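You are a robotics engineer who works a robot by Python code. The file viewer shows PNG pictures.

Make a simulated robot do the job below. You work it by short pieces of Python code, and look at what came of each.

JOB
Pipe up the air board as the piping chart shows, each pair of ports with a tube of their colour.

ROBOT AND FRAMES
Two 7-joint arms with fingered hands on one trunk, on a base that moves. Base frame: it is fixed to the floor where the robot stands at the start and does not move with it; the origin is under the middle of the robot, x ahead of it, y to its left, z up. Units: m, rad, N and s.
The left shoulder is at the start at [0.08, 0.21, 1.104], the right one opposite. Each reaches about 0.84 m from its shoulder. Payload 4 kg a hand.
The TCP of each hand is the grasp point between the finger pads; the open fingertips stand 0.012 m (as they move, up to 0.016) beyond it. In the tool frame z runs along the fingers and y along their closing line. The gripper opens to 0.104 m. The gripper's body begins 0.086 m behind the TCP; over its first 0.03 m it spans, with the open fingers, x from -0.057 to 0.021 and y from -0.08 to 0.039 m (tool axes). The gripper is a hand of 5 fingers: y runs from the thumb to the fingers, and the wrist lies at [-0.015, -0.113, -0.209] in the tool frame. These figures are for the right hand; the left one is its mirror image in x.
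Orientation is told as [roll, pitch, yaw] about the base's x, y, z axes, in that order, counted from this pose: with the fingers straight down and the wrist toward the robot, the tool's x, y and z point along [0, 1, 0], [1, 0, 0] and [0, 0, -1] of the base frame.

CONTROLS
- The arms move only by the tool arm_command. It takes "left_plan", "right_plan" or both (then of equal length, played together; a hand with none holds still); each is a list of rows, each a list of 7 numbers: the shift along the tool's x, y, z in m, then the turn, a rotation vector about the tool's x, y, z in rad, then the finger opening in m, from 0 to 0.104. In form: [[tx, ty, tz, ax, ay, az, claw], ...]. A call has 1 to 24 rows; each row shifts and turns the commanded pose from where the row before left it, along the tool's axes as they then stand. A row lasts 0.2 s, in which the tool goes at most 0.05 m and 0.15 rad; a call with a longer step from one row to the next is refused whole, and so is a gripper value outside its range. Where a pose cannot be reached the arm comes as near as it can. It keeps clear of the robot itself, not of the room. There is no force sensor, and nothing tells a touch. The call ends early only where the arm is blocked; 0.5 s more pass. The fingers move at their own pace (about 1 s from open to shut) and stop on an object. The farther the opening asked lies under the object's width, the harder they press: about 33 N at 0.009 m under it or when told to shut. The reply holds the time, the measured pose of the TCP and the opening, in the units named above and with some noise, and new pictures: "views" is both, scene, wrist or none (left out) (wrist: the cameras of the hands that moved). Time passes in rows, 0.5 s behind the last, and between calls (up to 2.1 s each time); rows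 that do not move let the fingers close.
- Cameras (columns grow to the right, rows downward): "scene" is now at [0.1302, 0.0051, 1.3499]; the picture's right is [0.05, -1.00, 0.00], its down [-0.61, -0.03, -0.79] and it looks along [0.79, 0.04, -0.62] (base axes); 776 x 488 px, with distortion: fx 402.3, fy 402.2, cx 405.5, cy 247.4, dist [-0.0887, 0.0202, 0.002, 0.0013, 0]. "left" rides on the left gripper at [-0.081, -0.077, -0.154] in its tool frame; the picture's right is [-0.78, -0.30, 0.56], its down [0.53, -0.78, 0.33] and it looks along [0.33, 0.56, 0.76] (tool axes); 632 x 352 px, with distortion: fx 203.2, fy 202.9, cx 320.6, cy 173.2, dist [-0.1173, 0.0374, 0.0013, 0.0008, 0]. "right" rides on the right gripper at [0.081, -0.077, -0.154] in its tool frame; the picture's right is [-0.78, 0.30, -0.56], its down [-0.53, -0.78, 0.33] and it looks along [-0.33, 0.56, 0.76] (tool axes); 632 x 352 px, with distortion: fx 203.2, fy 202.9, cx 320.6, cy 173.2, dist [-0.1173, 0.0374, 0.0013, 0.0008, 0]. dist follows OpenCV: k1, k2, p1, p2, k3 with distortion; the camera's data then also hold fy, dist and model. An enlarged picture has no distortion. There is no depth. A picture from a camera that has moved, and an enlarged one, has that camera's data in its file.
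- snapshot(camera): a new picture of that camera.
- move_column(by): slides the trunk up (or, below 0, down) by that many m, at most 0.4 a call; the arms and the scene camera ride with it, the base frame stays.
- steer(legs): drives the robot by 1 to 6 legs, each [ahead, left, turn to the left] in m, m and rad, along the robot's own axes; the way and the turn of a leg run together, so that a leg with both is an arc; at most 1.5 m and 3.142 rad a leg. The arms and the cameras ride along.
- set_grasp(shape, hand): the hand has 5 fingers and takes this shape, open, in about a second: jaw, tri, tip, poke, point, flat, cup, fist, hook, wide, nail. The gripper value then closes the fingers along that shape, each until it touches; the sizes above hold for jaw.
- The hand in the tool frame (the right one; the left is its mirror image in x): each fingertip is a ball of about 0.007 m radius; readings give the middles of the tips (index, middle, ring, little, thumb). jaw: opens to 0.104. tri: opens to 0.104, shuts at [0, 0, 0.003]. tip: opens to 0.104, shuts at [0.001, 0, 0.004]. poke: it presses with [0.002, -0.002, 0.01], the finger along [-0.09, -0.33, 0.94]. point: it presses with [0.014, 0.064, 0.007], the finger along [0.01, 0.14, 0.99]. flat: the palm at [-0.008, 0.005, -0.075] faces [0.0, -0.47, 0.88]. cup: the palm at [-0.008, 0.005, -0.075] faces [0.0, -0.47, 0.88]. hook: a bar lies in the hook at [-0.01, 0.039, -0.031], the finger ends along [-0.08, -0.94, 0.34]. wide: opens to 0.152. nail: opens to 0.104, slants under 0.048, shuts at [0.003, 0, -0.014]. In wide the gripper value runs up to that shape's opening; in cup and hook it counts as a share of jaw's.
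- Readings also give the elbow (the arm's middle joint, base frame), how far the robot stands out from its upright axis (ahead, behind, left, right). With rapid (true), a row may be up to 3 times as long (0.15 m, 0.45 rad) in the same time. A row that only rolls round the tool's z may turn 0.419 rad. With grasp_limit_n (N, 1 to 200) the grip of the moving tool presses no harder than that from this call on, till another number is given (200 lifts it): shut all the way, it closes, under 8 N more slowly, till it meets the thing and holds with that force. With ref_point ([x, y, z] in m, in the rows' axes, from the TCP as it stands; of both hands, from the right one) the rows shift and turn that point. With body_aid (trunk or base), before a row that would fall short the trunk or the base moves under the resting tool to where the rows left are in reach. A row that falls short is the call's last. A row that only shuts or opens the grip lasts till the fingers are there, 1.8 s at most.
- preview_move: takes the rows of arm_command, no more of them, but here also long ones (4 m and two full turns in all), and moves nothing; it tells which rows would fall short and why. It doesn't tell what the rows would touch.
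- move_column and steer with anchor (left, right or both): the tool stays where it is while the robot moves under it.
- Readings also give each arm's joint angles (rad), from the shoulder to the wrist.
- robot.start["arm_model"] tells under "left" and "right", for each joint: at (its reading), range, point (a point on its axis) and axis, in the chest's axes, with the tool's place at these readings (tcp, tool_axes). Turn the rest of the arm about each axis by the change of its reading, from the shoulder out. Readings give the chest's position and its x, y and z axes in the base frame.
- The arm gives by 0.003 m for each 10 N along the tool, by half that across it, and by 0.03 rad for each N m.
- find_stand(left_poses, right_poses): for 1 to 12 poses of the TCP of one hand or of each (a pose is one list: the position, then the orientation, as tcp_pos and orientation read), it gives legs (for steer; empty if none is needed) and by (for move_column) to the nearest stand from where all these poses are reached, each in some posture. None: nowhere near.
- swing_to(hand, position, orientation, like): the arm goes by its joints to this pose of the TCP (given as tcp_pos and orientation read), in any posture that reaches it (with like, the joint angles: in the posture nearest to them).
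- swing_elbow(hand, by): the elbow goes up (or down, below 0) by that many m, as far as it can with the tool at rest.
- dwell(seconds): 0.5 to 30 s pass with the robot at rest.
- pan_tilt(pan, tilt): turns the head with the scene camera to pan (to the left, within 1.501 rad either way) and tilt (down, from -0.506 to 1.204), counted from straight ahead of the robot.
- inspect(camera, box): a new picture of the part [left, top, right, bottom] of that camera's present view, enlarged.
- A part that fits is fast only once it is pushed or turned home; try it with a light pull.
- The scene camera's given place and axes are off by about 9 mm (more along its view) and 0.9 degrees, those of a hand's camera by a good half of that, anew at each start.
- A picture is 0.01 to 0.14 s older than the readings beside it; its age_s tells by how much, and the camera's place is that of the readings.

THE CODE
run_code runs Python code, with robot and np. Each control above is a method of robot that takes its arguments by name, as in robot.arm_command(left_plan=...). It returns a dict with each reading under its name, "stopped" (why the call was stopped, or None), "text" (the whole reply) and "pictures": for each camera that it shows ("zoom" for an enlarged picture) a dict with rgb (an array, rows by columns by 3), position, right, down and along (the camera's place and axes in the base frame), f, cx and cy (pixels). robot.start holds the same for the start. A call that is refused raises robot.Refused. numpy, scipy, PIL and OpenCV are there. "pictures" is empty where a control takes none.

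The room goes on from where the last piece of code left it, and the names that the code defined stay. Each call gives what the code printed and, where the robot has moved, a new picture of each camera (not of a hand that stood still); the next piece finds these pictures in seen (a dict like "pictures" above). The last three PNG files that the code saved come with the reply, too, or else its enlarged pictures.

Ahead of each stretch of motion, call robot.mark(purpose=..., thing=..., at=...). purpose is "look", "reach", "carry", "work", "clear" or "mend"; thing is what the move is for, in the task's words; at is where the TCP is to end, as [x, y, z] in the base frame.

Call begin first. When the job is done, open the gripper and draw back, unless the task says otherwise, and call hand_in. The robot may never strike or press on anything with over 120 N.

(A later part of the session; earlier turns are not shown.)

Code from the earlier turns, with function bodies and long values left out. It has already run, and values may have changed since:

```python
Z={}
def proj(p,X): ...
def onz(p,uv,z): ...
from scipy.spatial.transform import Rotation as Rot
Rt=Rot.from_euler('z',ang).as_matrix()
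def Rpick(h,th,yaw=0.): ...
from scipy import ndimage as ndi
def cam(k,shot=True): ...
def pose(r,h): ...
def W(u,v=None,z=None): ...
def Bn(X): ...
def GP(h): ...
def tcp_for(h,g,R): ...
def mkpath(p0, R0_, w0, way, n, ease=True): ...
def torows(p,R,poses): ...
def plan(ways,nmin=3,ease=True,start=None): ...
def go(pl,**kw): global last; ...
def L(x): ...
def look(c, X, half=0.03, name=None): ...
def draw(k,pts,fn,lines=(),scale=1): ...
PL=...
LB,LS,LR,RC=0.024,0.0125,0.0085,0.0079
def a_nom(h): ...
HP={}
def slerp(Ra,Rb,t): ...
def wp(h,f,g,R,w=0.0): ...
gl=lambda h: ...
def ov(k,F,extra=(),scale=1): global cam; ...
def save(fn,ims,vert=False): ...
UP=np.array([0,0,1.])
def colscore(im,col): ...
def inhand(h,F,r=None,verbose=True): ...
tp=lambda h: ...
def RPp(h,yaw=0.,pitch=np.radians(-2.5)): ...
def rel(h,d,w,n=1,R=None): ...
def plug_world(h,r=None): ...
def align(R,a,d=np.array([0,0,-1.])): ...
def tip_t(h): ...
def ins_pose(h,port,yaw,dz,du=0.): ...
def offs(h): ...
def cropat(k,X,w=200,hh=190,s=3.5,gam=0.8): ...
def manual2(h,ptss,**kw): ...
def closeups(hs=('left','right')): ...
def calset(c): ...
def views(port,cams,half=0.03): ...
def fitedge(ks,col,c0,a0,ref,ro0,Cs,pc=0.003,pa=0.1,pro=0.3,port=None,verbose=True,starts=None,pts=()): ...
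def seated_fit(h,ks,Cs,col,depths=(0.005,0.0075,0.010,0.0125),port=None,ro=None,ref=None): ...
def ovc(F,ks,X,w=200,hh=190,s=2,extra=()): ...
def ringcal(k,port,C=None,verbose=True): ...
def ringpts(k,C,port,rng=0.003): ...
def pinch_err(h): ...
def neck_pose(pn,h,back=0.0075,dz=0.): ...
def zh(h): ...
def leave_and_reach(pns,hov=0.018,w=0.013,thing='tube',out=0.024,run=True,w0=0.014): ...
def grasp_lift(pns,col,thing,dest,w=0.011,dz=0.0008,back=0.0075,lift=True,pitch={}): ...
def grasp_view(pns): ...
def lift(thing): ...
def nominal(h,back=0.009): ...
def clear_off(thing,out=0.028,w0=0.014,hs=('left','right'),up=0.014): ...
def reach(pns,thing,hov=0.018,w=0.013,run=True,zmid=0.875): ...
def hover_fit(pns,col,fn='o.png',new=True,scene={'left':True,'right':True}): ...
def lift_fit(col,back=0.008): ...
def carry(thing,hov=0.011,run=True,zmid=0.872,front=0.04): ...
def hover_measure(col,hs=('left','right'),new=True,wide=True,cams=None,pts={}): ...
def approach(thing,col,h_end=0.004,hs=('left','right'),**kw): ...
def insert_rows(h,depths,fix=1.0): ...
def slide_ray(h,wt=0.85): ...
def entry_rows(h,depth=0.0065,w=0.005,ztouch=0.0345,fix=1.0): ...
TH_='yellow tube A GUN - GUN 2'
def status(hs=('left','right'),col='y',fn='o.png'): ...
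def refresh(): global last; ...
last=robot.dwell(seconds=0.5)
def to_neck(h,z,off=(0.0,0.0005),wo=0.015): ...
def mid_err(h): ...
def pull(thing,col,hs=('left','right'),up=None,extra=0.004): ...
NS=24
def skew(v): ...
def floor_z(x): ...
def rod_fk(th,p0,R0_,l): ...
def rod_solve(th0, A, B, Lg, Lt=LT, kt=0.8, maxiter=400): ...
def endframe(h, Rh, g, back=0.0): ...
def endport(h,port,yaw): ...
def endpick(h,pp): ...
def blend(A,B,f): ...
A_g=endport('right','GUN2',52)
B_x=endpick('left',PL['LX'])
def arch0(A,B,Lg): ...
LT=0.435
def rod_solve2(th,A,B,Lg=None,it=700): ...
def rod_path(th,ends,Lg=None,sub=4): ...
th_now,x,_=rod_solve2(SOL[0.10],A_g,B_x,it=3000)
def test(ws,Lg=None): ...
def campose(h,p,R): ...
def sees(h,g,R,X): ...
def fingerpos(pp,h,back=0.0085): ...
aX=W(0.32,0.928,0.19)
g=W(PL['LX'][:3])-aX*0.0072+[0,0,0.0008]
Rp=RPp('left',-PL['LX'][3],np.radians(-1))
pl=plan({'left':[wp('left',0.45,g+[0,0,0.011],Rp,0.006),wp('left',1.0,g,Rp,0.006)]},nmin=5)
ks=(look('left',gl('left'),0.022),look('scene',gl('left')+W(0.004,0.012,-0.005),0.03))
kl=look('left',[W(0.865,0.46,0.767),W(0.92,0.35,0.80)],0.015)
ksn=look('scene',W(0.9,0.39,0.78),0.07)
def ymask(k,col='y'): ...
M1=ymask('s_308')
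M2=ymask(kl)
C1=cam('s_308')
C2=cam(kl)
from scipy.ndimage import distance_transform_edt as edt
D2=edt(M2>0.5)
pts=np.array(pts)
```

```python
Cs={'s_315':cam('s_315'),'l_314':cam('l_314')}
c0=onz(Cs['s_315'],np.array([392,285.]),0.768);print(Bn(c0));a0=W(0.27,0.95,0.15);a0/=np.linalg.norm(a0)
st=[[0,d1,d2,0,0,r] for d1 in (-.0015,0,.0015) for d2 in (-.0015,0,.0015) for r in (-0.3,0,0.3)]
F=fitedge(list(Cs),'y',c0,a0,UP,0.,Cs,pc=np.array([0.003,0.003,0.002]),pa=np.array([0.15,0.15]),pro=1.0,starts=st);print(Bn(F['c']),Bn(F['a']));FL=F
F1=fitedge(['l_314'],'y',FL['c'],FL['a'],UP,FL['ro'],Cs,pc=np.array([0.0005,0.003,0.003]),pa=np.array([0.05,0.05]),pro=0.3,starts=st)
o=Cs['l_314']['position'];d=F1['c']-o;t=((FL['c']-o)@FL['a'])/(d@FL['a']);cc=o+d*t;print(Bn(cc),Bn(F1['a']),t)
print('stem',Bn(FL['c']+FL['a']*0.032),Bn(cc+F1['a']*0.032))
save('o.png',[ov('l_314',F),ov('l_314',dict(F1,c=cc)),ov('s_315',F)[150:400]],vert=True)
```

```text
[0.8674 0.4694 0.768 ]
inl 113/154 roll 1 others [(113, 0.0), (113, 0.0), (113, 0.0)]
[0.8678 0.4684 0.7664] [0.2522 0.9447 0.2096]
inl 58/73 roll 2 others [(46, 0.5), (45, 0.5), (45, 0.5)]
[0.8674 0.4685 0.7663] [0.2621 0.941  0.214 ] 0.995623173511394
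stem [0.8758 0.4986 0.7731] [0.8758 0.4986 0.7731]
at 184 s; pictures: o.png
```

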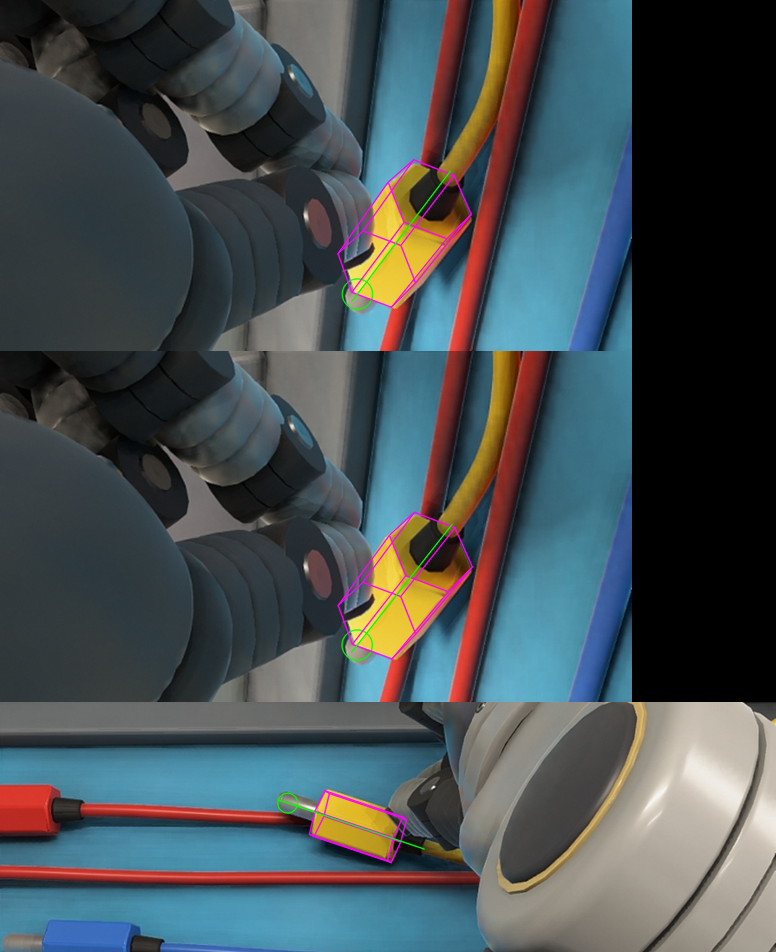

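```python
print(last['left_fingertips'])
def RD(yaw,th): return Rt@Rot.from_euler('z',yaw).as_matrix()@Rot.from_euler('y',np.radians(-1)).as_matrix()@Rpick('left',np.radians(th))
gS=FL['c']+FL['a']*(LB+0.0075);Rd=RD(np.radians(-15),11);Rl=pose(last,'left')[1];g0=gl('left')
ways={'left':[wp('left',0.55,(g0+gS)/2*[1,1,0]+[0,0,0.797],slerp(Rl,Rd,0.6),0.010),wp('left',1.0,gS+[0,0,0.015],Rd,0.010)]}
pl=plan(ways,nmin=6)
for r_ in pl['left_plan']: r_[6]=0.010
t=robot.preview_move(**pl)['text'];print(len(pl['left_plan']),t[:t.find('left fingertips')])
if t.startswith('every'):
    robot.mark(purpose='mend',thing=TH_+' (dropped plug)',at=L(ways['left'][-1][1]));go(pl)
    ks=(look('left',[gS,gl('left'),FL['c']],0.018),look('scene',gS,0.03))
    save('o.png',[ov(k,dict(FL,Cs={}),tp('left')) for k in ks],vert=True);print(ks)
```

```text
[[-0.0027, 0.0023, 0.0041], [0.0088, -0.0032, -0.0478], [0.0248, -0.0072, -0.0563], [0.0361, -0.0083, -0.0626], [-0.0004, -0.0063, 0.0032]]
6 every row is in reach

t 187.7 stopped None
left pinch [0.875  0.5005 0.7884] ori [ 11.1  -0.5 -15.2] w 0.0085 q [-0.328, 0.517, 0.234, 1.593, -0.157, -1.412, -0.278] tips [-0.0007, 0.0115, 0.0036] [-0.0001, -0.0127, 0.003]
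right pinch [0.974  0.1097 0.8761] ori [ 46.4  -0.1 -28.1] w 0.0128 q [-0.119, 0.771, 0.672, 1.374, 0.243, -1.295, 0.22] tips [0.001, 0.014, 0.0039] [-0.0003, -0.015, 0.0032]
chest [0.3048 0.3523 1.1034]
('l_318', 's_319')
at 188 s; pictures: scene, left, o.png
```

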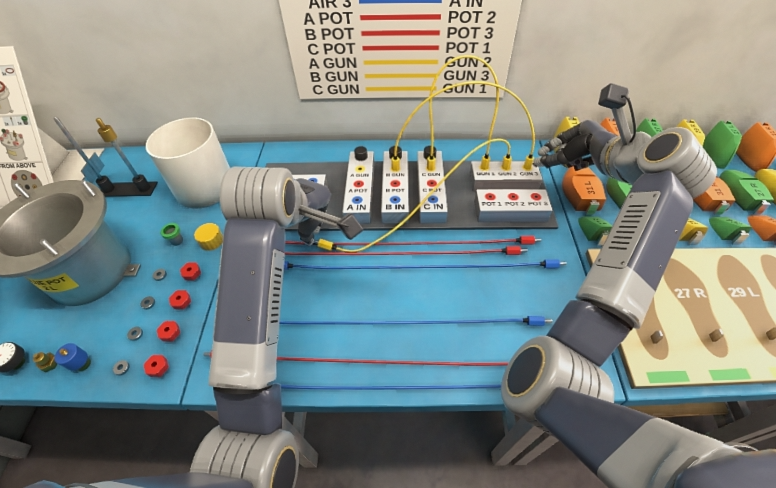

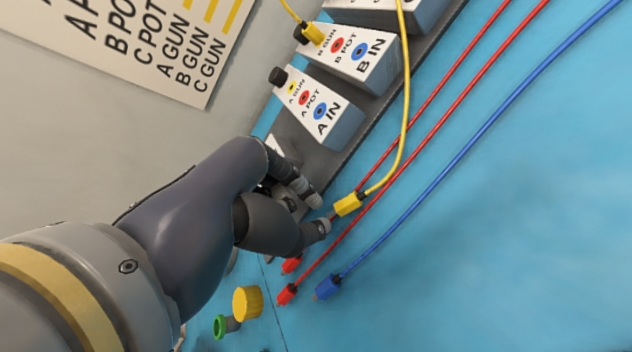

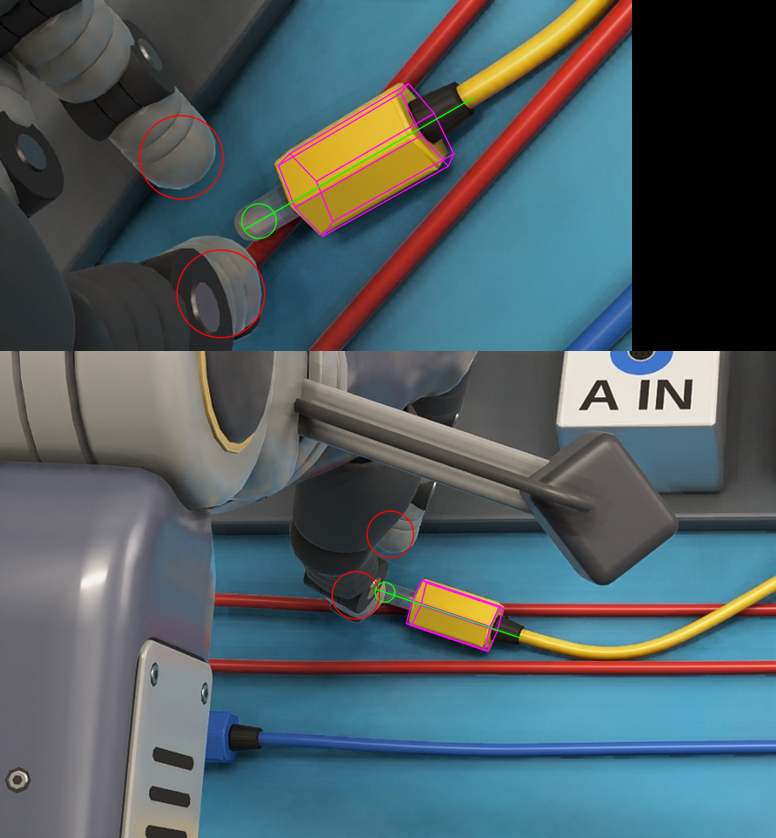

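```python
g=gS+W(0.0003,0.0003,-0.0010)
pl=plan({'left':[wp('left',1.0,g,Rd,0.010)]},nmin=3)
for r_ in pl['left_plan']: r_[6]=0.010
pl['left_plan']+=[[0,0,0,0,0,0,0.0]]*2
robot.mark(purpose='mend',thing=TH_+' (dropped plug)',at=L(tcp_for('left',g,Rd)+[0,0,0.03]))
pl['left_plan']+=rel('left',[0,0,0.004],0.0,1,Rd)+rel('left',[-0.002,-0.006,0.028],0.0,4,Rd)
go(pl,grasp_limit_n=5)
ks=(look('left',gl('left')+W(-0.004,-0.015,-0.004),0.03),look('scene',gl('left')+W(0,-0.02,-0.01),0.035))
save('o.png',[draw(k,tp('left'),None,[],1) for k in ks],vert=True);print(ks)
```

```text
t 190.8 stopped None
left pinch [0.8742 0.4926 0.803 ] ori [ 10.8  -1.1 -15.1] w 0.0014 q [-0.339, 0.536, 0.222, 1.616, -0.164, -1.447, -0.26] tips [-0.0015, 0.0079, 0.0043] [0.0, -0.0082, 0.0028]
right pinch [0.974  0.1096 0.8762] ori [ 46.4  -0.1 -28.1] w 0.0128 q [-0.119, 0.771, 0.672, 1.374, 0.243, -1.295, 0.22] tips [0.001, 0.014, 0.0039] [-0.0003, -0.015, 0.0032]
chest [0.3048 0.3521 1.1034]
('l_320', 's_321')
at 191 s; pictures: scene, left, o.png
```

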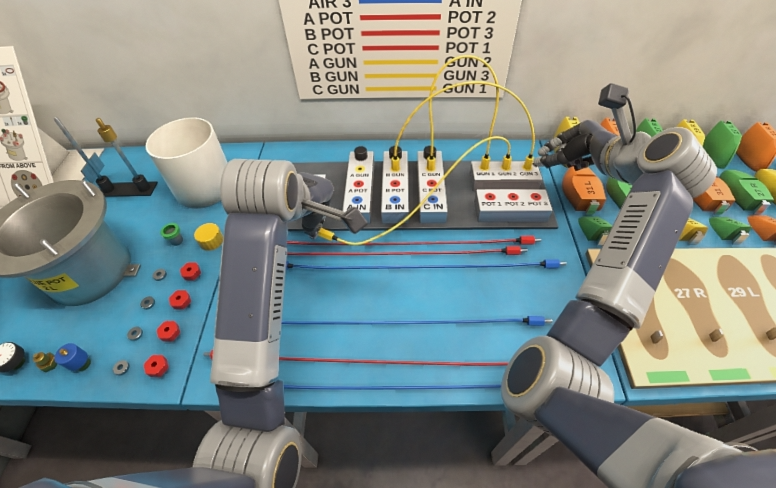

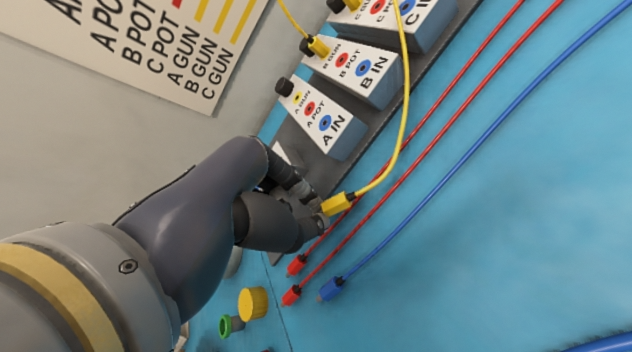

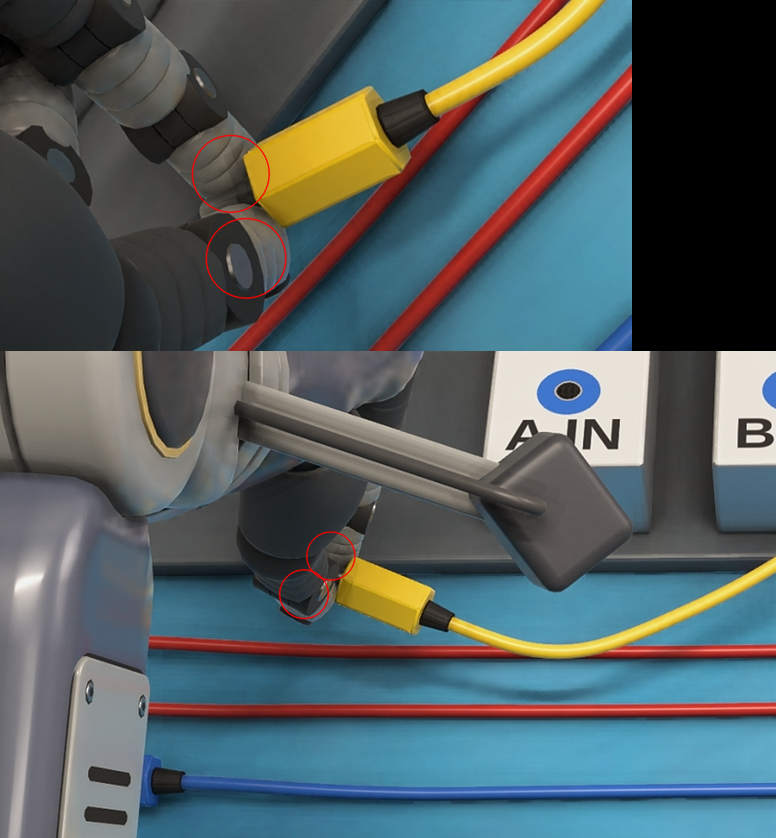

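```python
B0=endpick('left',[0.867,0.462,0.795,np.radians(15)])
th_a,xs=rod_path(th_now,[(A_g,B_x),(A_g,B0)],sub=6)
for (u,v,yw) in ((0.785,0.42,-10),(0.785,0.40,-10),(0.785,0.38,-10),(0.785,0.40,0),(0.785,0.38,0),(0.785,0.40,-20),(0.79,0.36,0)):
    B1=endpick('left',[u,v,0.7677,np.radians(yw)])
    th,xs=rod_path(th_a,[(A_g,B0),(A_g,B1)],sub=4);th,x,_=rod_solve2(th,A_g,B1,it=2000)
    l=LT/NS;print((u,v,yw),'end curvature',(th[-1]*2/l).round(1),'z',x[-9:,2].round(3),'u',x[-9::2,0].round(3))
def prev_pose(h,g,R):
    p,R0c=pose(last,h);row=torows(p,R0c,[(tcp_for(h,g,R),R,0.0)])
    t=robot.preview_move(**{h+'_plan':row})['text'];return t[:t.find('left fingertips')].strip()[:200]
for v in (0.38,0.40):
  for yw in (0,10,20,30): print(v,yw,prev_pose('left',W(0.785,v-0.008,0.768),RPp('left',np.radians(yw),np.radians(-1))))
```

```text
(0.785, 0.42, -10) end curvature [-3.8  4.8  3.2] z [0.77  0.766 0.764 0.763 0.763 0.764 0.765 0.767 0.767] u [0.863 0.836 0.813 0.796 0.786]
(0.785, 0.4, -10) end curvature [-3.6  5.3  2.3] z [0.769 0.765 0.763 0.763 0.763 0.764 0.765 0.767 0.767] u [0.871 0.841 0.815 0.796 0.786]
(0.785, 0.38, -10) end curvature [-3.5 -1.3  5.4] z [0.77  0.766 0.763 0.763 0.763 0.764 0.765 0.767 0.767] u [0.834 0.814 0.8   0.792 0.786]
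(0.785, 0.4, 0) end curvature [-3.7  3.4  4.3] z [0.77  0.766 0.763 0.763 0.763 0.764 0.765 0.767 0.767] u [0.839 0.815 0.797 0.788 0.785]
(0.785, 0.38, 0) end curvature [-3.5  1.2  5.2] z [0.77  0.765 0.763 0.763 0.763 0.764 0.765 0.767 0.767] u [0.829 0.807 0.793 0.786 0.785]
(0.785, 0.4, -20) end curvature [-3.7  6.4  1.6] z [0.769 0.765 0.763 0.763 0.763 0.764 0.765 0.767 0.767] u [0.89  0.858 0.828 0.804 0.788]
(0.79, 0.36, 0) end curvature [-3.4 -0.6  6.1] z [0.77  0.765 0.763 0.763 0.763 0.764 0.765 0.767 0.767] u [0.823 0.805 0.794 0.79  0.79 ]
0.38 0 every row is in reach
0.38 10 every row is in reach
0.38 20 every row is in reach
0.38 30 every row is in reach
0.4 0 every row is in reach
0.4 10 every row is in reach
0.4 20 every row is in reach
0.4 30 every row is in reach
at 191 s; pictures: scene
```

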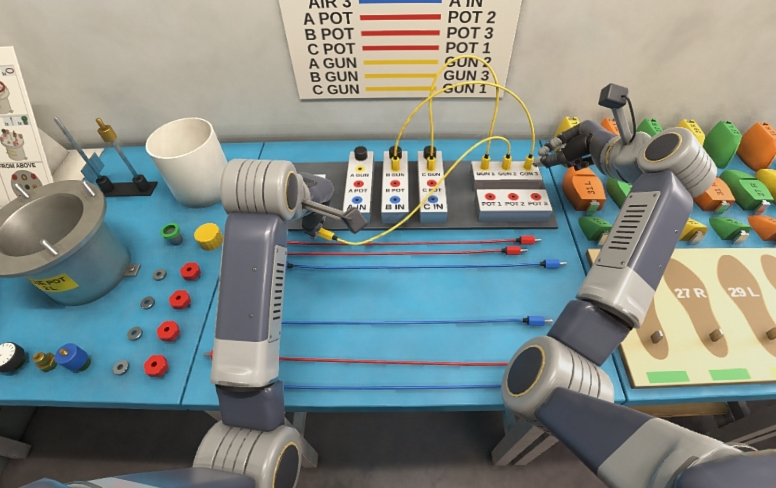

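```python
yw=np.radians(-12);gD=W(0.785+0.0315*np.sin(yw),0.40+0.0315*np.cos(yw),0.7688);Rd2=RD(-yw,8);Rl=pose(last,'left')[1];g0=gl('left')
ways={'left':[wp('left',0.7,W(0.788,0.437,0.800),slerp(Rl,Rd2,0.92)),wp('left',1.0,gD,Rd2)]}
pl=plan(ways,nmin=11);pl['left_plan']+=[[0,0,0,0,0,0,0.012]]
t=robot.preview_move(**pl)['text'];print(len(pl['left_plan']),t[:t.find('left fingertips')])
if t.startswith('every'):
    robot.mark(purpose='mend',thing=TH_+' (dropped plug)',at=L(ways['left'][-1][1]));go(pl)
    ks=(look('left',gl('left')+W(0.004,-0.018,0),0.03),look('scene',gl('left')+W(0.004,-0.02,0),0.035))
    save('o.png',[draw(k,tp('left'),None,[],1) for k in ks],vert=True);print(ks)
```

```text
12 every row is in reach

t 194.1 stopped None
left pinch [0.7779 0.4288 0.7702] ori [ 8.2 -1.3 12.4] w 0.0123 q [-0.656, 0.34, 0.126, 1.751, -0.569, -1.614, 0.531] tips [-0.0001, 0.0129, 0.004] [0.0001, -0.0136, 0.0033]
right pinch [0.9739 0.1094 0.8761] ori [ 46.4  -0.1 -28.1] w 0.0128 q [-0.119, 0.773, 0.672, 1.372, 0.243, -1.293, 0.22] tips [0.001, 0.014, 0.0039] [-0.0003, -0.015, 0.0032]
chest [0.3044 0.352  1.1034]
('l_322', 's_323')
at 194 s; pictures: scene, left, o.png
```

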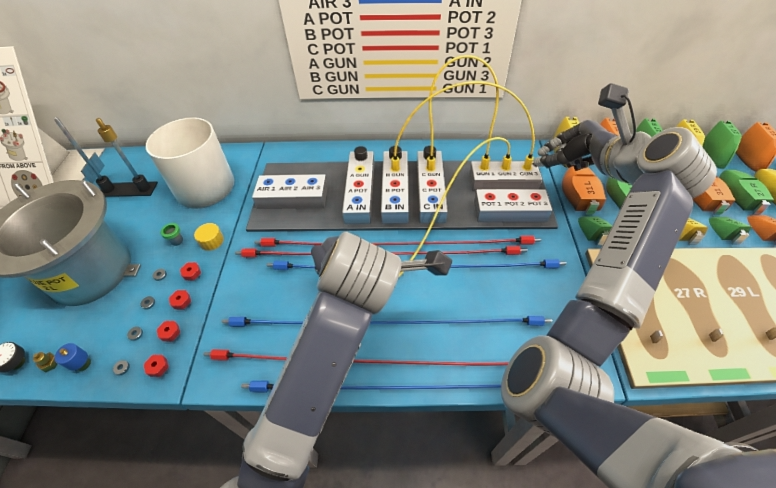

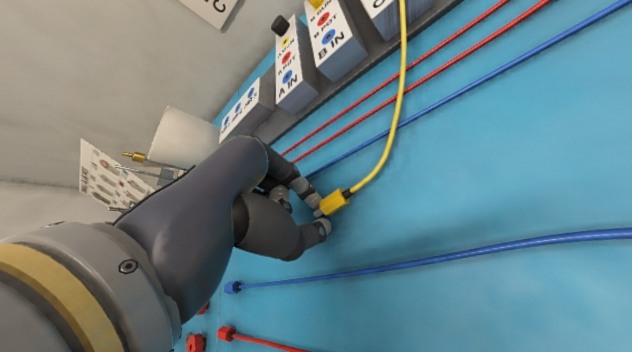

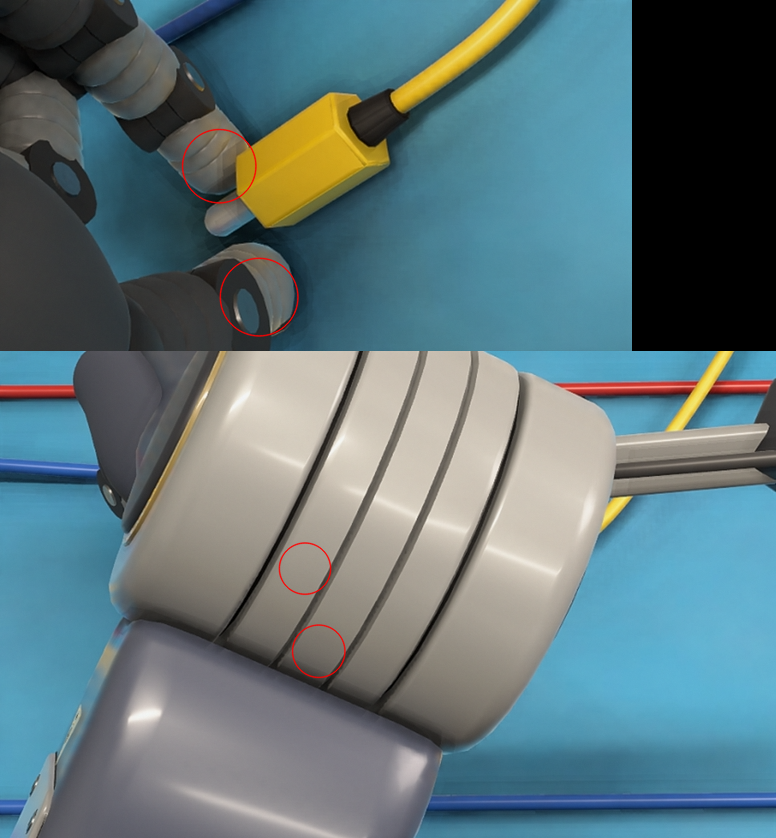

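```python
k='l_322';Cs={k:cam(k)}
c0=onz(Cs[k],np.array([362,127.]),0.7675);t0=onz(Cs[k],np.array([209,226.]),0.7675);print(Bn(c0),Bn(t0),np.linalg.norm(t0-c0))
a0=(t0-c0)/np.linalg.norm(t0-c0)
st=[[d0,d1,0,0,0,0] for d0 in (-.0015,0,.0015) for d1 in (-.0015,0,.0015)]
F=fitedge([k],'y',c0,a0,UP,0.,Cs,pc=np.array([0.003,0.003,0.00005]),pa=np.array([0.1,0.02]),pro=0.05,starts=st);print(Bn(F['c']),Bn(F['a']));FL=F
save('l.png',[ov(k,F)])
PL['LX']=np.r_[Bn(F['c'])[:2],0.7675,np.arcsin(Bn(F['a'])[0])]
Rp=RPp('left',-PL['LX'][3],np.radians(-1));gL=fingerpos(PL['LX'],'left',0.0075);Rl=pose(last,'left')[1];g0=gl('left')
ways={'left':[wp('left',0.35,g0+W(0,-0.002,0.018),slerp(Rl,Rp,0.2),0.012),wp('left',0.7,(g0*0.3+gL*0.7)*[1,1,0]+[0,0,0.792],slerp(Rl,Rp,0.7),0.012),wp('left',1.0,gL+[0,0,0.018],Rp,0.012)]}
pl=plan(ways,nmin=7);t=robot.preview_move(**pl)['text'];print(len(pl['left_plan']),t[:t.find('left fingertips')])
```

```text
[0.7876 0.4007 0.7675] [0.7809 0.4384 0.7675] 0.038308013351128246
inl 69/87 roll -8 others [(65, 0.0), (65, 0.0), (65, 0.0)]
[0.7886 0.4014 0.7675] [-0.1783  0.9839  0.013 ]
9 every row is in reach
at 194 s; pictures: scene, l.png
```

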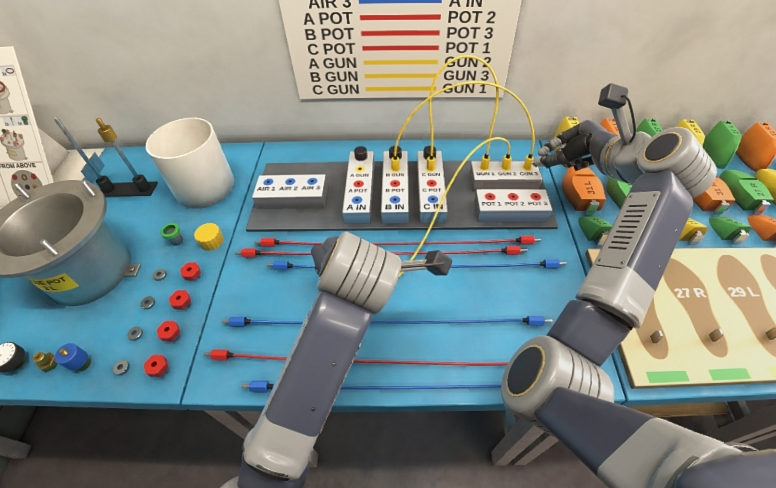

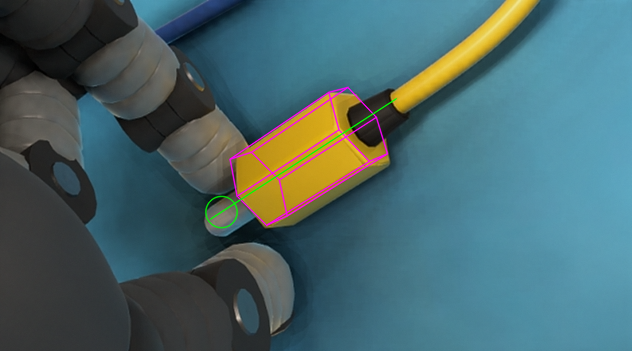

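```python
robot.mark(purpose='reach',thing=TH_,at=L(ways['left'][-1][1]));go(pl)
c=W(0.7877,0.4008,0.7675);ks=(look('left',[c,gl('left')],0.024),look('scene',c+W(0,0.01,0),0.03))
Cs={k:cam(k) for k in ks+('l_322',)}
st=[[0,d1,d2,0,0,0] for d1 in (-.002,0,.002) for d2 in (-.0015,0,.0015)]
F=fitedge([ks[0],'l_322'],'y',c,a0,UP,0.,Cs,pc=np.array([0.002,0.003,0.002]),pa=np.array([0.05,0.02]),pro=0.05,starts=st);print(Bn(F['c']),Bn(F['a']))
F1=fitedge(ks[:1],'y',F['c'],F['a'],UP,0.,Cs,pc=np.array([0.0005,0.003,0.002]),pa=np.array([0.02,0.01]),pro=0.05,starts=st);print(Bn(F1['c']),Bn(F1['a']))
save('o.png',[ov(ks[0],F1,tp('left')),ov('l_322',F),ov(ks[1],F)],vert=True)
```

```text
t 196.4 stopped None
left pinch [0.7918 0.3939 0.7854] ori [43.9 -1.  10.1] w 0.0119 q [-0.752, 0.654, -0.08, 1.169, -0.958, -1.847, 0.457] tips [-0.0001, 0.0129, 0.004] [0.0003, -0.0133, 0.0034]
right pinch [0.9738 0.1092 0.8761] ori [ 46.4  -0.1 -28.1] w 0.0128 q [-0.119, 0.771, 0.672, 1.374, 0.243, -1.295, 0.22] tips [0.001, 0.014, 0.0039] [-0.0003, -0.015, 0.0032]
chest [0.3046 0.3516 1.1034]
inl 100/130 roll -9 others [(93, 1.1), (93, 1.8), (93, 0.0)]
[0.7889 0.403  0.766 ] [-0.1423  0.9896 -0.0222]
inl 32/44 roll -15 others [(25, 0.1), (25, 0.1), (24, 0.1)]
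[0.7883 0.403  0.766 ] [-0.1041  0.9944 -0.016 ]
at 196 s; pictures: scene, left, o.png
```

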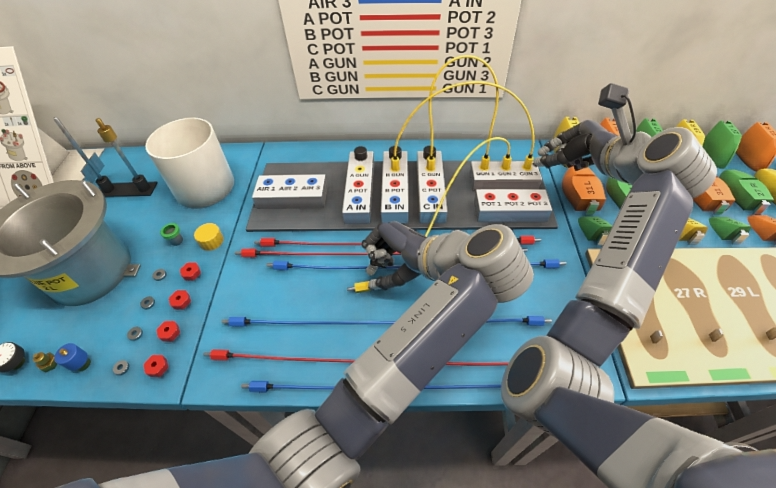

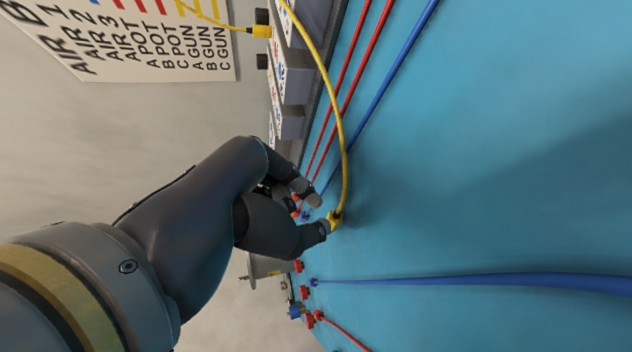

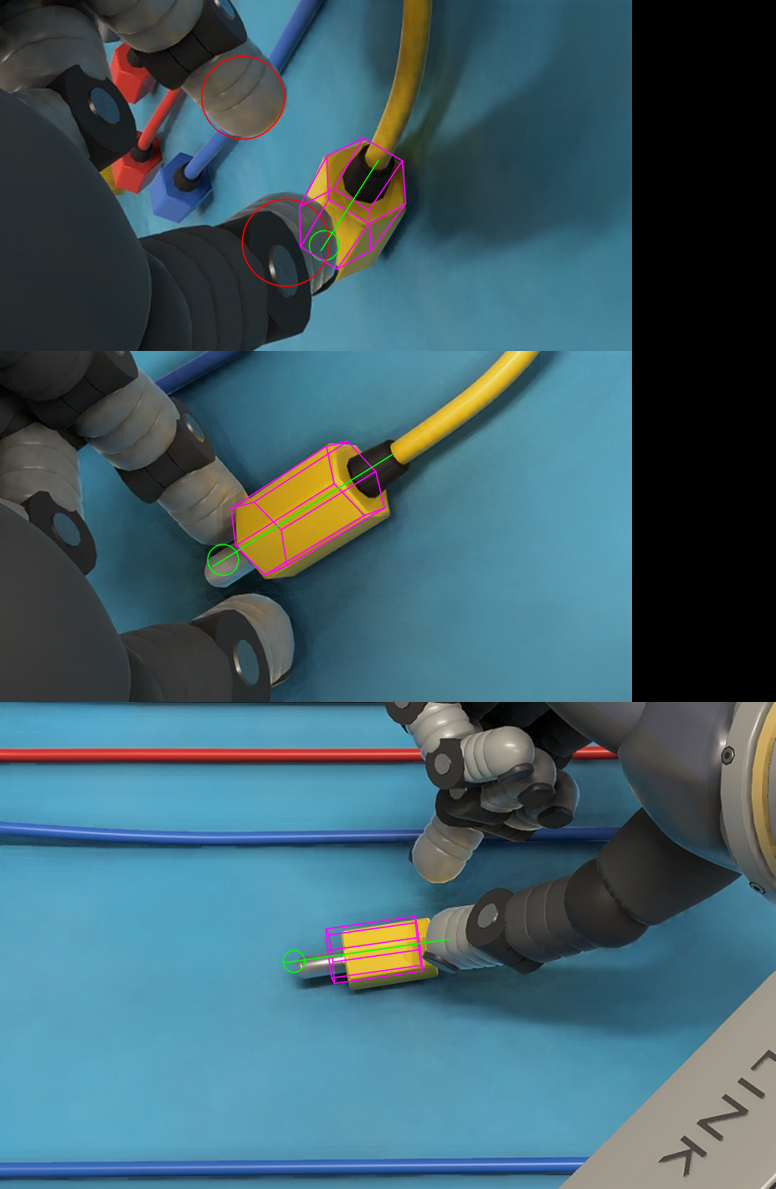

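```python
kl,ksn=ks
f0=onz(Cs[ksn],np.array([346,260.]),0.7675);b0=onz(Cs[ksn],np.array([432,249.]),0.7675);t0=onz(Cs[ksn],np.array([294,267.]),0.7675);print(Bn(b0),Bn(f0),Bn(t0))
a0=(t0-b0)/np.linalg.norm(t0-b0);c0=f0-a0*LB
st=[[d0,d1,0,0,0,0] for d0 in (-.001,0,.001) for d1 in (-.001,0,.001)]
Fs=fitedge([ksn],'y',c0,a0,UP,0.,Cs,pc=np.array([0.003,0.003,0.00005]),pa=np.array([0.06,0.003]),pro=0.01,starts=st);print(Bn(Fs['c']),Bn(Fs['a']))
# hand camera: the neck's end, picked by eye
j=np.array([379,157.]);X=Fs['c']-Fs['a']*LR;print('neck end by scene',Bn(X),proj(Cs[kl],X))
o=Cs[kl]['position'];d=onz(Cs[kl],j,0.7675)-o;t=((X-o)@Fs['a'])/(d@Fs['a']);print('by hand camera',Bn(o+d*t))
st=[[0,d1,d2,0,0,0] for d1 in (-.001,0,.001) for d2 in (-.001,0,.001)]
F1=fitedge([kl],'y',o+d*t+Fs['a']*LR,Fs['a'],UP,0.,Cs,pc=np.array([0.0003,0.002,0.002]),pa=np.array([0.015,0.01]),pro=0.02,starts=st);print(Bn(F1['c']),Bn(F1['a']))
save('o.png',[ov(kl,F1,tp('left'),scale=2)[100:650,300:1076],ov(ksn,Fs,tp('left'),scale=2)[300:700,400:1176]],vert=True)
```

```text
[0.7854 0.399  0.7675] [0.7822 0.4219 0.7675] [0.7801 0.4357 0.7675]
inl 57/81 roll -9 others [(52, 0.0), (52, 0.0), (52, 0.0)]
[0.7876 0.399  0.7675] [-0.1735  0.9848  0.    ]
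neck end by scene [0.789  0.3906 0.7675] [377.6986 154.8069]
by hand camera [0.7886 0.3905 0.7674]
inl 38/58 roll -16 others [(31, 0.1), (24, 0.4), (23, 0.5)]
[0.7876 0.3991 0.7675] [-0.1663  0.9861  0.0057]
at 196 s; pictures: o.png
```

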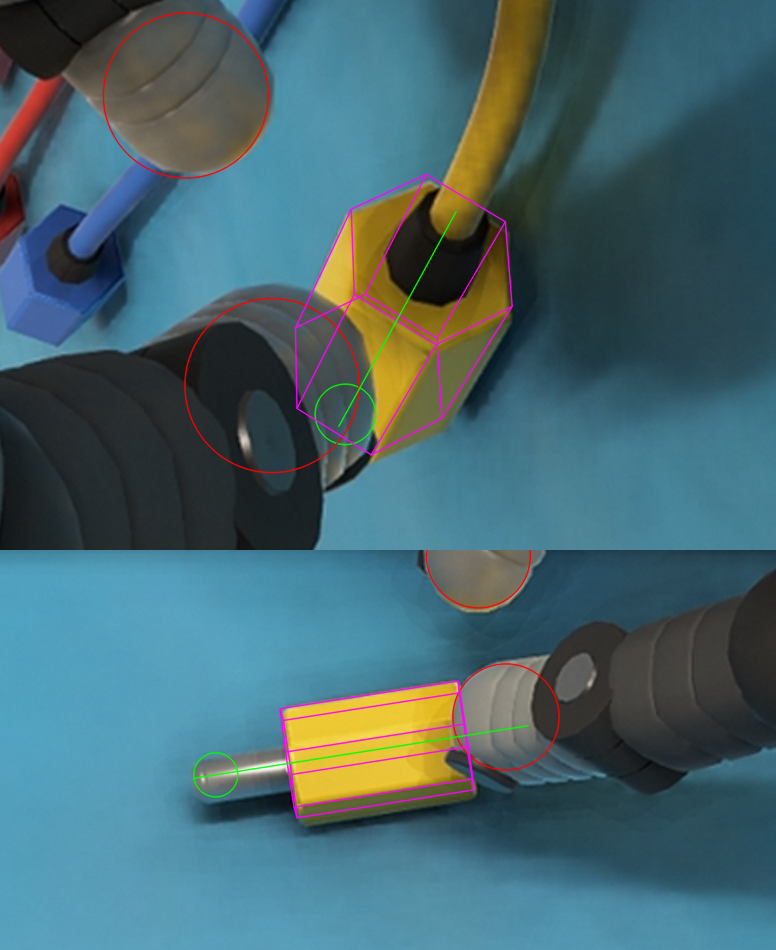

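```python
PL['LX']=np.array([0.7873,0.399,0.7675,-0.17]);Rp=RPp('left',0.17,np.radians(-1));g=fingerpos(PL['LX'],'left',0.0075)+[0,0,0.0]
pl=plan({'left':[wp('left',0.45,g+[0,0,0.010],Rp,0.012),wp('left',1.0,g,Rp,0.012)]},nmin=4)
pl['left_plan']+=[[0,0,0,0,0,0,0.0]]*2
robot.mark(purpose='reach',thing=TH_,at=L(tcp_for('left',g,Rp)))
go(pl,grasp_limit_n=5);print('off target',Bn(gl('left')-g)*1000)
ks=(look('left',gl('left'),0.022),look('scene',gl('left')+W(0,0.012,0),0.025))
save('o.png',[draw(k,tp('left'),None,[],1) for k in ks],vert=True);print(ks)
```

```text
t 198.3 stopped None
left pinch [0.7868 0.3913 0.7684] ori [43.9 -1.1  9.5] w 0.0002 q [-0.761, 0.63, -0.084, 1.148, -0.951, -1.822, 0.497] tips [-0.0015, 0.0082, 0.0051] [0.0005, -0.0091, 0.0027]
right pinch [0.9739 0.1092 0.876 ] ori [ 46.4  -0.1 -28.1] w 0.0128 q [-0.119, 0.773, 0.672, 1.372, 0.243, -1.293, 0.22] tips [0.001, 0.014, 0.0039] [-0.0003, -0.015, 0.0032]
chest [0.305  0.3523 1.1047]
off target [-1.7815 -0.3127  0.9315]
('l_326', 's_327')
at 198 s; pictures: scene, left, o.png
```

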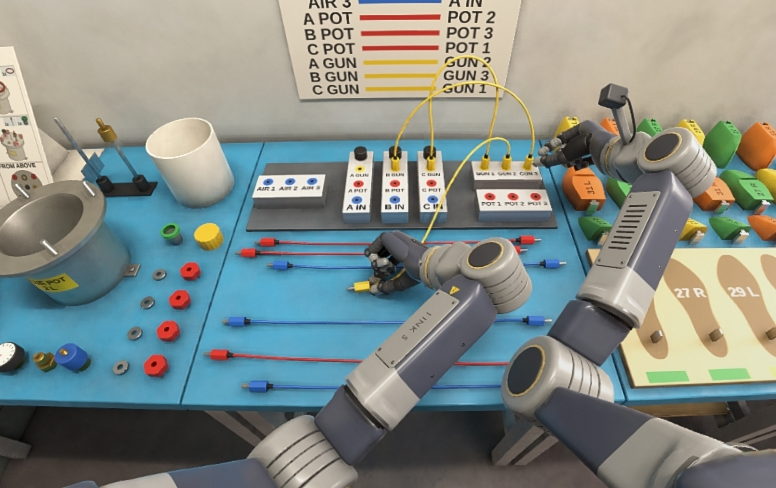

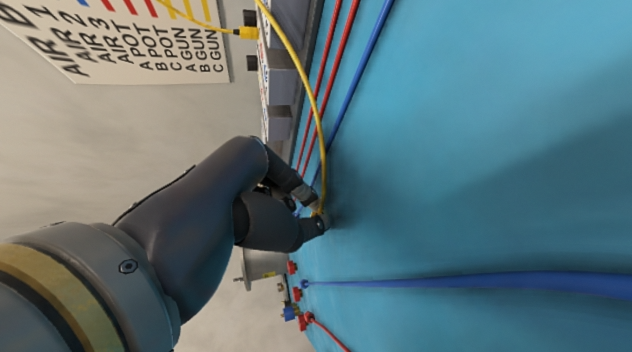

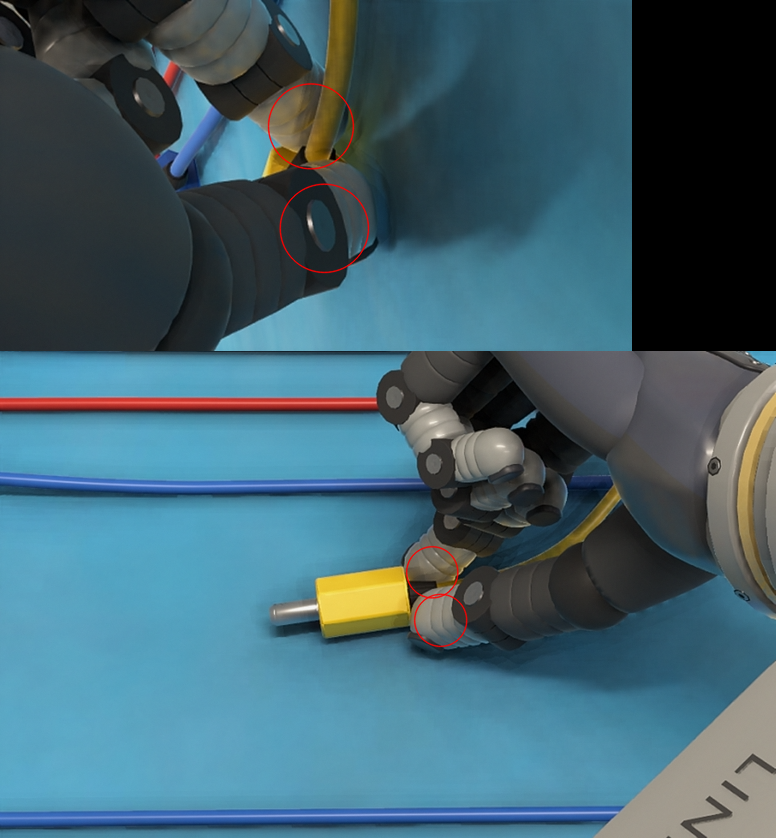

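```python
robot.mark(purpose='carry',thing=TH_,at=L(np.array(last['left_tcp_pos'])+[0,0,0.022]))
go({'left_plan':rel('left',[0,0,0.004],0.0)+rel('left',[0.004,0,0.018],0.0,3)})
ks=(look('left',gl('left'),0.022),look('scene',gl('left')+W(0,0.012,0),0.025))
nominal('left',0.007);c,a=plug_world('left');k=ks[1];Cs={k:cam(k)};ref=pose(last,'left')[1]@(np.cross([0,1.,0],a_nom('left')))
st=[[d0,0,0,da,0,r] for d0 in (-.002,0,.002) for da in (-.12,0,.12) for r in (-0.4,0)]
F=fitedge([k],'y',c,a,ref,0.0,Cs,pc=np.array([0.003,0.002,0.0002]),pa=np.array([0.15,0.03]),pro=0.4,starts=st);inhand('left',F)
save('o.png',[draw(ks[0],tp('left'),None,[],1),ov(k,F,tp('left'))],vert=True)
```

```text
t 199.7 stopped None
left pinch [0.7902 0.3907 0.7888] ori [43.9 -1.   9.6] w 0.0002 q [-0.754, 0.66, -0.087, 1.176, -0.956, -1.854, 0.447] tips [-0.0017, 0.0063, 0.0048] [-0.0001, -0.0097, 0.0033]
right pinch [0.974  0.1091 0.8761] ori [ 46.4  -0.1 -28.1] w 0.0128 q [-0.119, 0.773, 0.672, 1.374, 0.243, -1.295, 0.22] tips [0.001, 0.014, 0.0039] [-0.0003, -0.015, 0.0032]
chest [0.3052 0.3524 1.1046]
inl 106/111 roll -28 others [(85, 29.4), (85, 29.4), (84, 29.4)]
left pivot -6.3 side 3.5 roll -28 tips (along,up,side) mm [[-3.5, -24.6, 21.9], [-4.6, -22.4, 6.0]]
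at 200 s; pictures: scene, left, o.png
```

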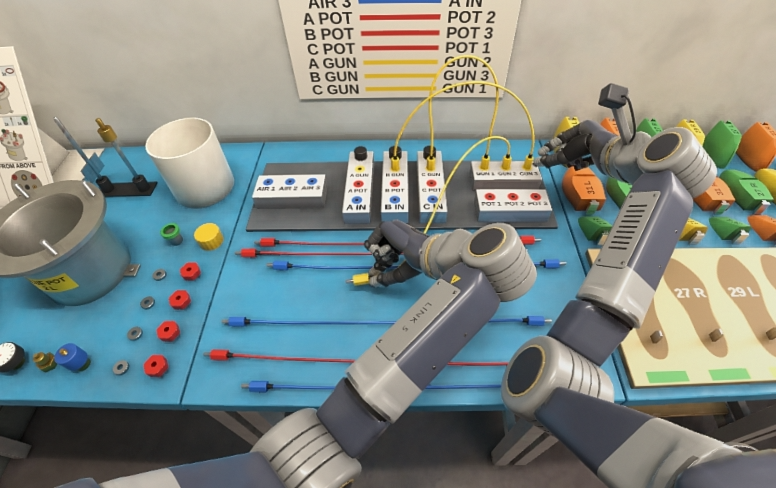

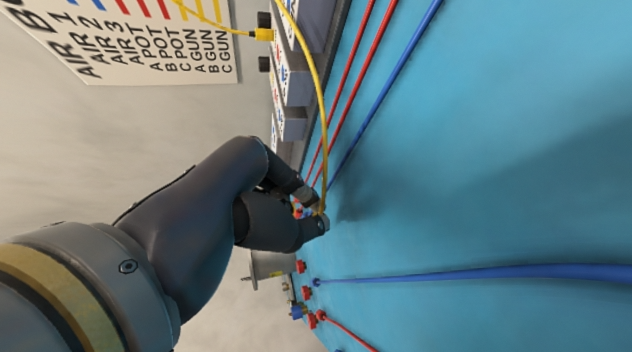

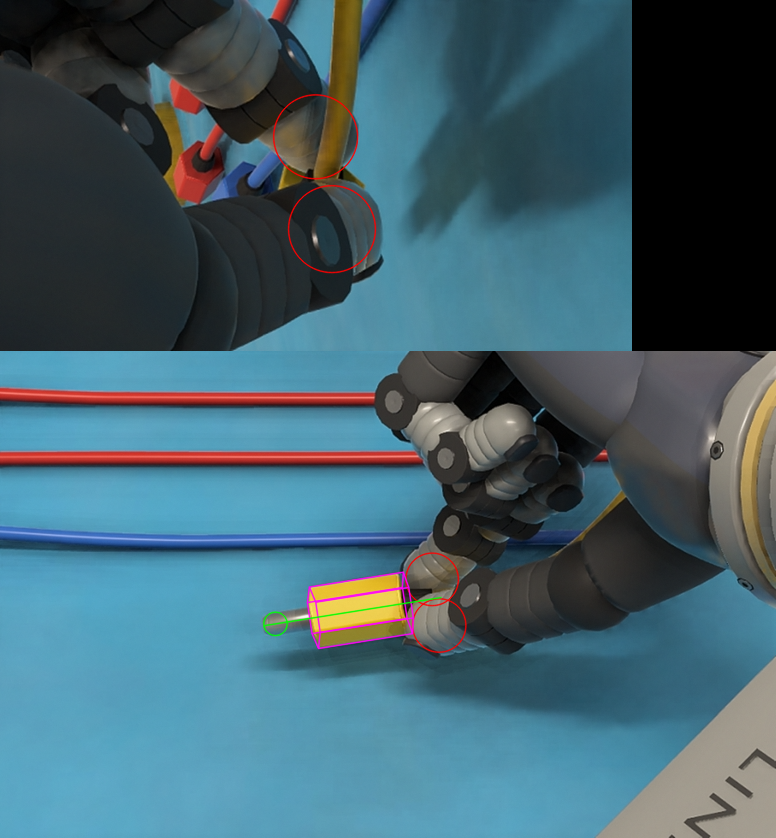

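```python
nominal('left',0.0062);HP['left']=(HP['left'][0],HP['left'][1],-0.45)
Rc=pose(last,'left')[1];gc=Bn(gl('left'));Bc=endframe('left',Rc,gc)
th_c,xs=rod_path(th_a,[(A_g,B0),(A_g,Bc)],sub=6);th_c,x,_=rod_solve2(th_c,A_g,Bc,it=2000)
p1,R1=ins_pose('left','AGUN',20,0.014);g1=Bn(p1+R1@GP('left'))
def sim_ways(way,th0,n=12,Lg=None,A=None,h='left'):
    p,R=pose(last,h);poses=mkpath(p,R,0.,way,n,False);th=th0;out=[]
    for q,S_,w in poses:
        th,x,_=rod_solve2(th+np.random.randn(*th.shape)*0.001,A or A_g,endframe(h,S_,Bn(q+S_@GP(h))),Lg,it=1200);out.append(np.r_[th[-1]*2/(LT/NS),x[NS//2][[0,2]]])
    return np.array(out)
cands={'low':[(0.4,(0.86,0.40,0.865),0.42),(0.8,(0.985,0.42,0.89),0.92)],
 'mid':[(0.4,(0.86,0.40,0.90),0.42),(0.78,(0.98,0.41,0.93),0.9)],
 'late':[(0.4,(0.88,0.40,0.90),0.25),(0.78,(0.99,0.41,0.93),0.8)],
 'in':[(0.4,(0.87,0.37,0.90),0.42),(0.78,(0.98,0.39,0.92),0.9)]}
for nm,ws in cands.items():
    way=[wp('left',f,W(g),slerp(Rc,R1,r)) for f,g,r in ws]+[(1.0,p1,R1,0.)]
    o=sim_ways(way,th_c);print(nm);print(np.round(o.T[:3],0));print(np.round(o.T[3:],2))
```

```text
low
[[-14. -15. -15. -13.  -8.  -4.  -4.  -5.  -6.  -7.  -7.  -6.]
 [  5.   7.   9.  12.  12.  -9.  -6.  -2.  -1.  -2.  -3.  -3.]
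 [  1.  -0.  -0.   0.   2.   4.   4.   3.   2.   2.   2.   1.]]
[[0.95 0.97 1.   1.02 1.04 0.89 0.93 0.98 1.   1.01 1.02 1.03]
 [0.8  0.81 0.83 0.87 0.91 0.94 0.97 0.99 0.99 0.99 0.99 0.98]]
mid
[[-14. -16. -16. -12.  -7.  -6.  -5.  -6.  -7.  -8.  -7.  -6.]
 [  4.   6.   9.  12.  -9.  -8.  -6.  -4.  -4.  -4.  -4.  -3.]
 [  1.  -0.  -0.   1.   5.   4.   3.   3.   2.   2.   2.   1.]]
[[0.95 0.97 1.   1.02 0.88 0.9  0.93 0.97 0.99 1.   1.01 1.03]
 [0.8  0.82 0.84 0.9  0.93 0.96 0.99 1.   1.01 1.01 1.   0.98]]
late
[[-14. -16. -17. -16. -13.  -8.  -5.  -4.  -6.  -7.  -7.  -6.]
 [  5.   6.   8.  10.  13.  13.   7.  -0.   0.  -1.  -2.  -3.]
 [  0.  -1.  -1.  -1.  -0.   1.   2.   3.   2.   2.   2.   1.]]
[[0.95 0.98 1.   1.03 1.06 1.07 1.05 1.   1.03 1.03 1.03 1.03]
 [0.79 0.81 0.82 0.85 0.88 0.94 0.99 1.01 1.01 1.01 1.   0.98]]
in
[[-15. -17. -17. -11.  -5.  -4.  -4.  -4.  -5.  -6.  -6.  -6.]
 [  5.   7.  11.  14. -11. -10.  -8.  -6.  -4.  -4.  -3.  -3.]
 [  0.  -1.  -1.   1.   5.   4.   3.   3.   2.   2.   2.   1.]]
[[0.96 0.98 1.01 1.04 0.87 0.89 0.92 0.95 0.98 0.99 1.01 1.03]
 [0.8  0.81 0.84 0.9  0.93 0.96 0.98 1.   1.01 1.01 1.   0.98]]
at 200 s; pictures: none, as the robot has not moved
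```

```python
def sim_ways(way,th0,n=14,Lg=None,A=None,h='left'):
    p,R=pose(last,h);poses=mkpath(p,R,0.,way,n,False);th=th0;out=[]
    for q,S_,w in poses:
        th,x,_=rod_solve2(th+np.random.randn(*th.shape)*0.001,A or A_g,endframe(h,S_,Bn(q+S_@GP(h))),Lg,it=1200);m=x[:,1]>0.18;out.append(np.r_[th[-1]*2/(LT/NS),x[NS//2][[0,2]],x[m,0].max()])
    return np.array(out)
cands={'early':[(0.4,(0.835,0.40,0.87),0.55),(0.78,(0.96,0.425,0.90),0.97)],
 'early2':[(0.45,(0.82,0.385,0.88),0.62),(0.8,(0.96,0.42,0.90),1.0)],
 'early3':[(0.45,(0.84,0.41,0.90),0.62),(0.8,(0.97,0.43,0.91),1.0)]}
for nm,ws in cands.items():
    way=[wp('left',f,W(g),slerp(Rc,R1,r)) for f,g,r in ws]+[(1.0,p1,R1,0.)]
    o=sim_ways(way,th_c);print(nm);print(np.round(o.T[:3],0));print(np.round(o.T[3:],2))
```

```text
early
[[-14. -15. -15. -11.  -8.  -7.  -7.  -7.  -8.  -9.  -9.  -8.  -7.  -6.]
 [  4.   6.   8.  10.  -8.  -7.  -6.  -4.  -3.  -3.  -4.  -4.  -4.  -3.]
 [  1.   1.   0.   2.   5.   5.   4.   4.   3.   3.   2.   2.   2.   1.]]
[[0.94 0.96 0.98 0.99 0.87 0.88 0.9  0.93 0.95 0.97 0.98 1.   1.01 1.03]
 [0.8  0.81 0.84 0.89 0.91 0.93 0.95 0.97 0.98 0.99 0.99 0.99 0.99 0.98]
 [1.02 1.03 1.04 1.05 0.9  0.91 0.94 0.97 1.   1.   1.01 1.02 1.02 1.03]]
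early2
[[-14. -15. -15. -11.  -9.  -9.  -8.  -8.  -8.  -8.  -9.  -8.  -7.  -6.]
 [  4.   5.   8.  10.  -7.  -7.  -6.  -5.  -4.  -3.  -4.  -4.  -4.  -3.]
 [  1.   1.   1.   2.   5.   5.   5.   4.   4.   3.   2.   2.   2.   1.]]
[[0.94 0.95 0.97 0.98 0.87 0.87 0.89 0.91 0.93 0.96 0.98 0.99 1.01 1.03]
 [0.8  0.81 0.84 0.89 0.91 0.93 0.95 0.97 0.98 0.99 0.99 0.99 0.99 0.98]
 [1.02 1.03 1.04 1.04 0.88 0.89 0.91 0.94 0.98 1.   1.01 1.01 1.02 1.03]]
early3
[[-14. -16. -15.  -9.  -9.  -9.  -9.  -9. -10. -10. -10.  -9.  -7.  -6.]
 [  4.   5.   8.  -7.  -7.  -6.  -5.  -4.  -3.  -3.  -4.  -4.  -4.  -3.]
 [  1.   1.   1.   5.   5.   4.   4.   4.   3.   3.   2.   2.   2.   1.]]
[[0.94 0.95 0.97 0.87 0.88 0.89 0.91 0.93 0.95 0.97 0.99 1.   1.01 1.03]
 [0.8  0.82 0.85 0.9  0.92 0.94 0.96 0.97 0.98 0.99 0.99 0.99 0.99 0.98]
 [1.02 1.03 1.04 0.9  0.9  0.93 0.96 0.97 1.   1.01 1.01 1.02 1.02 1.03]]
at 200 s; pictures: none, as the robot has not moved
```

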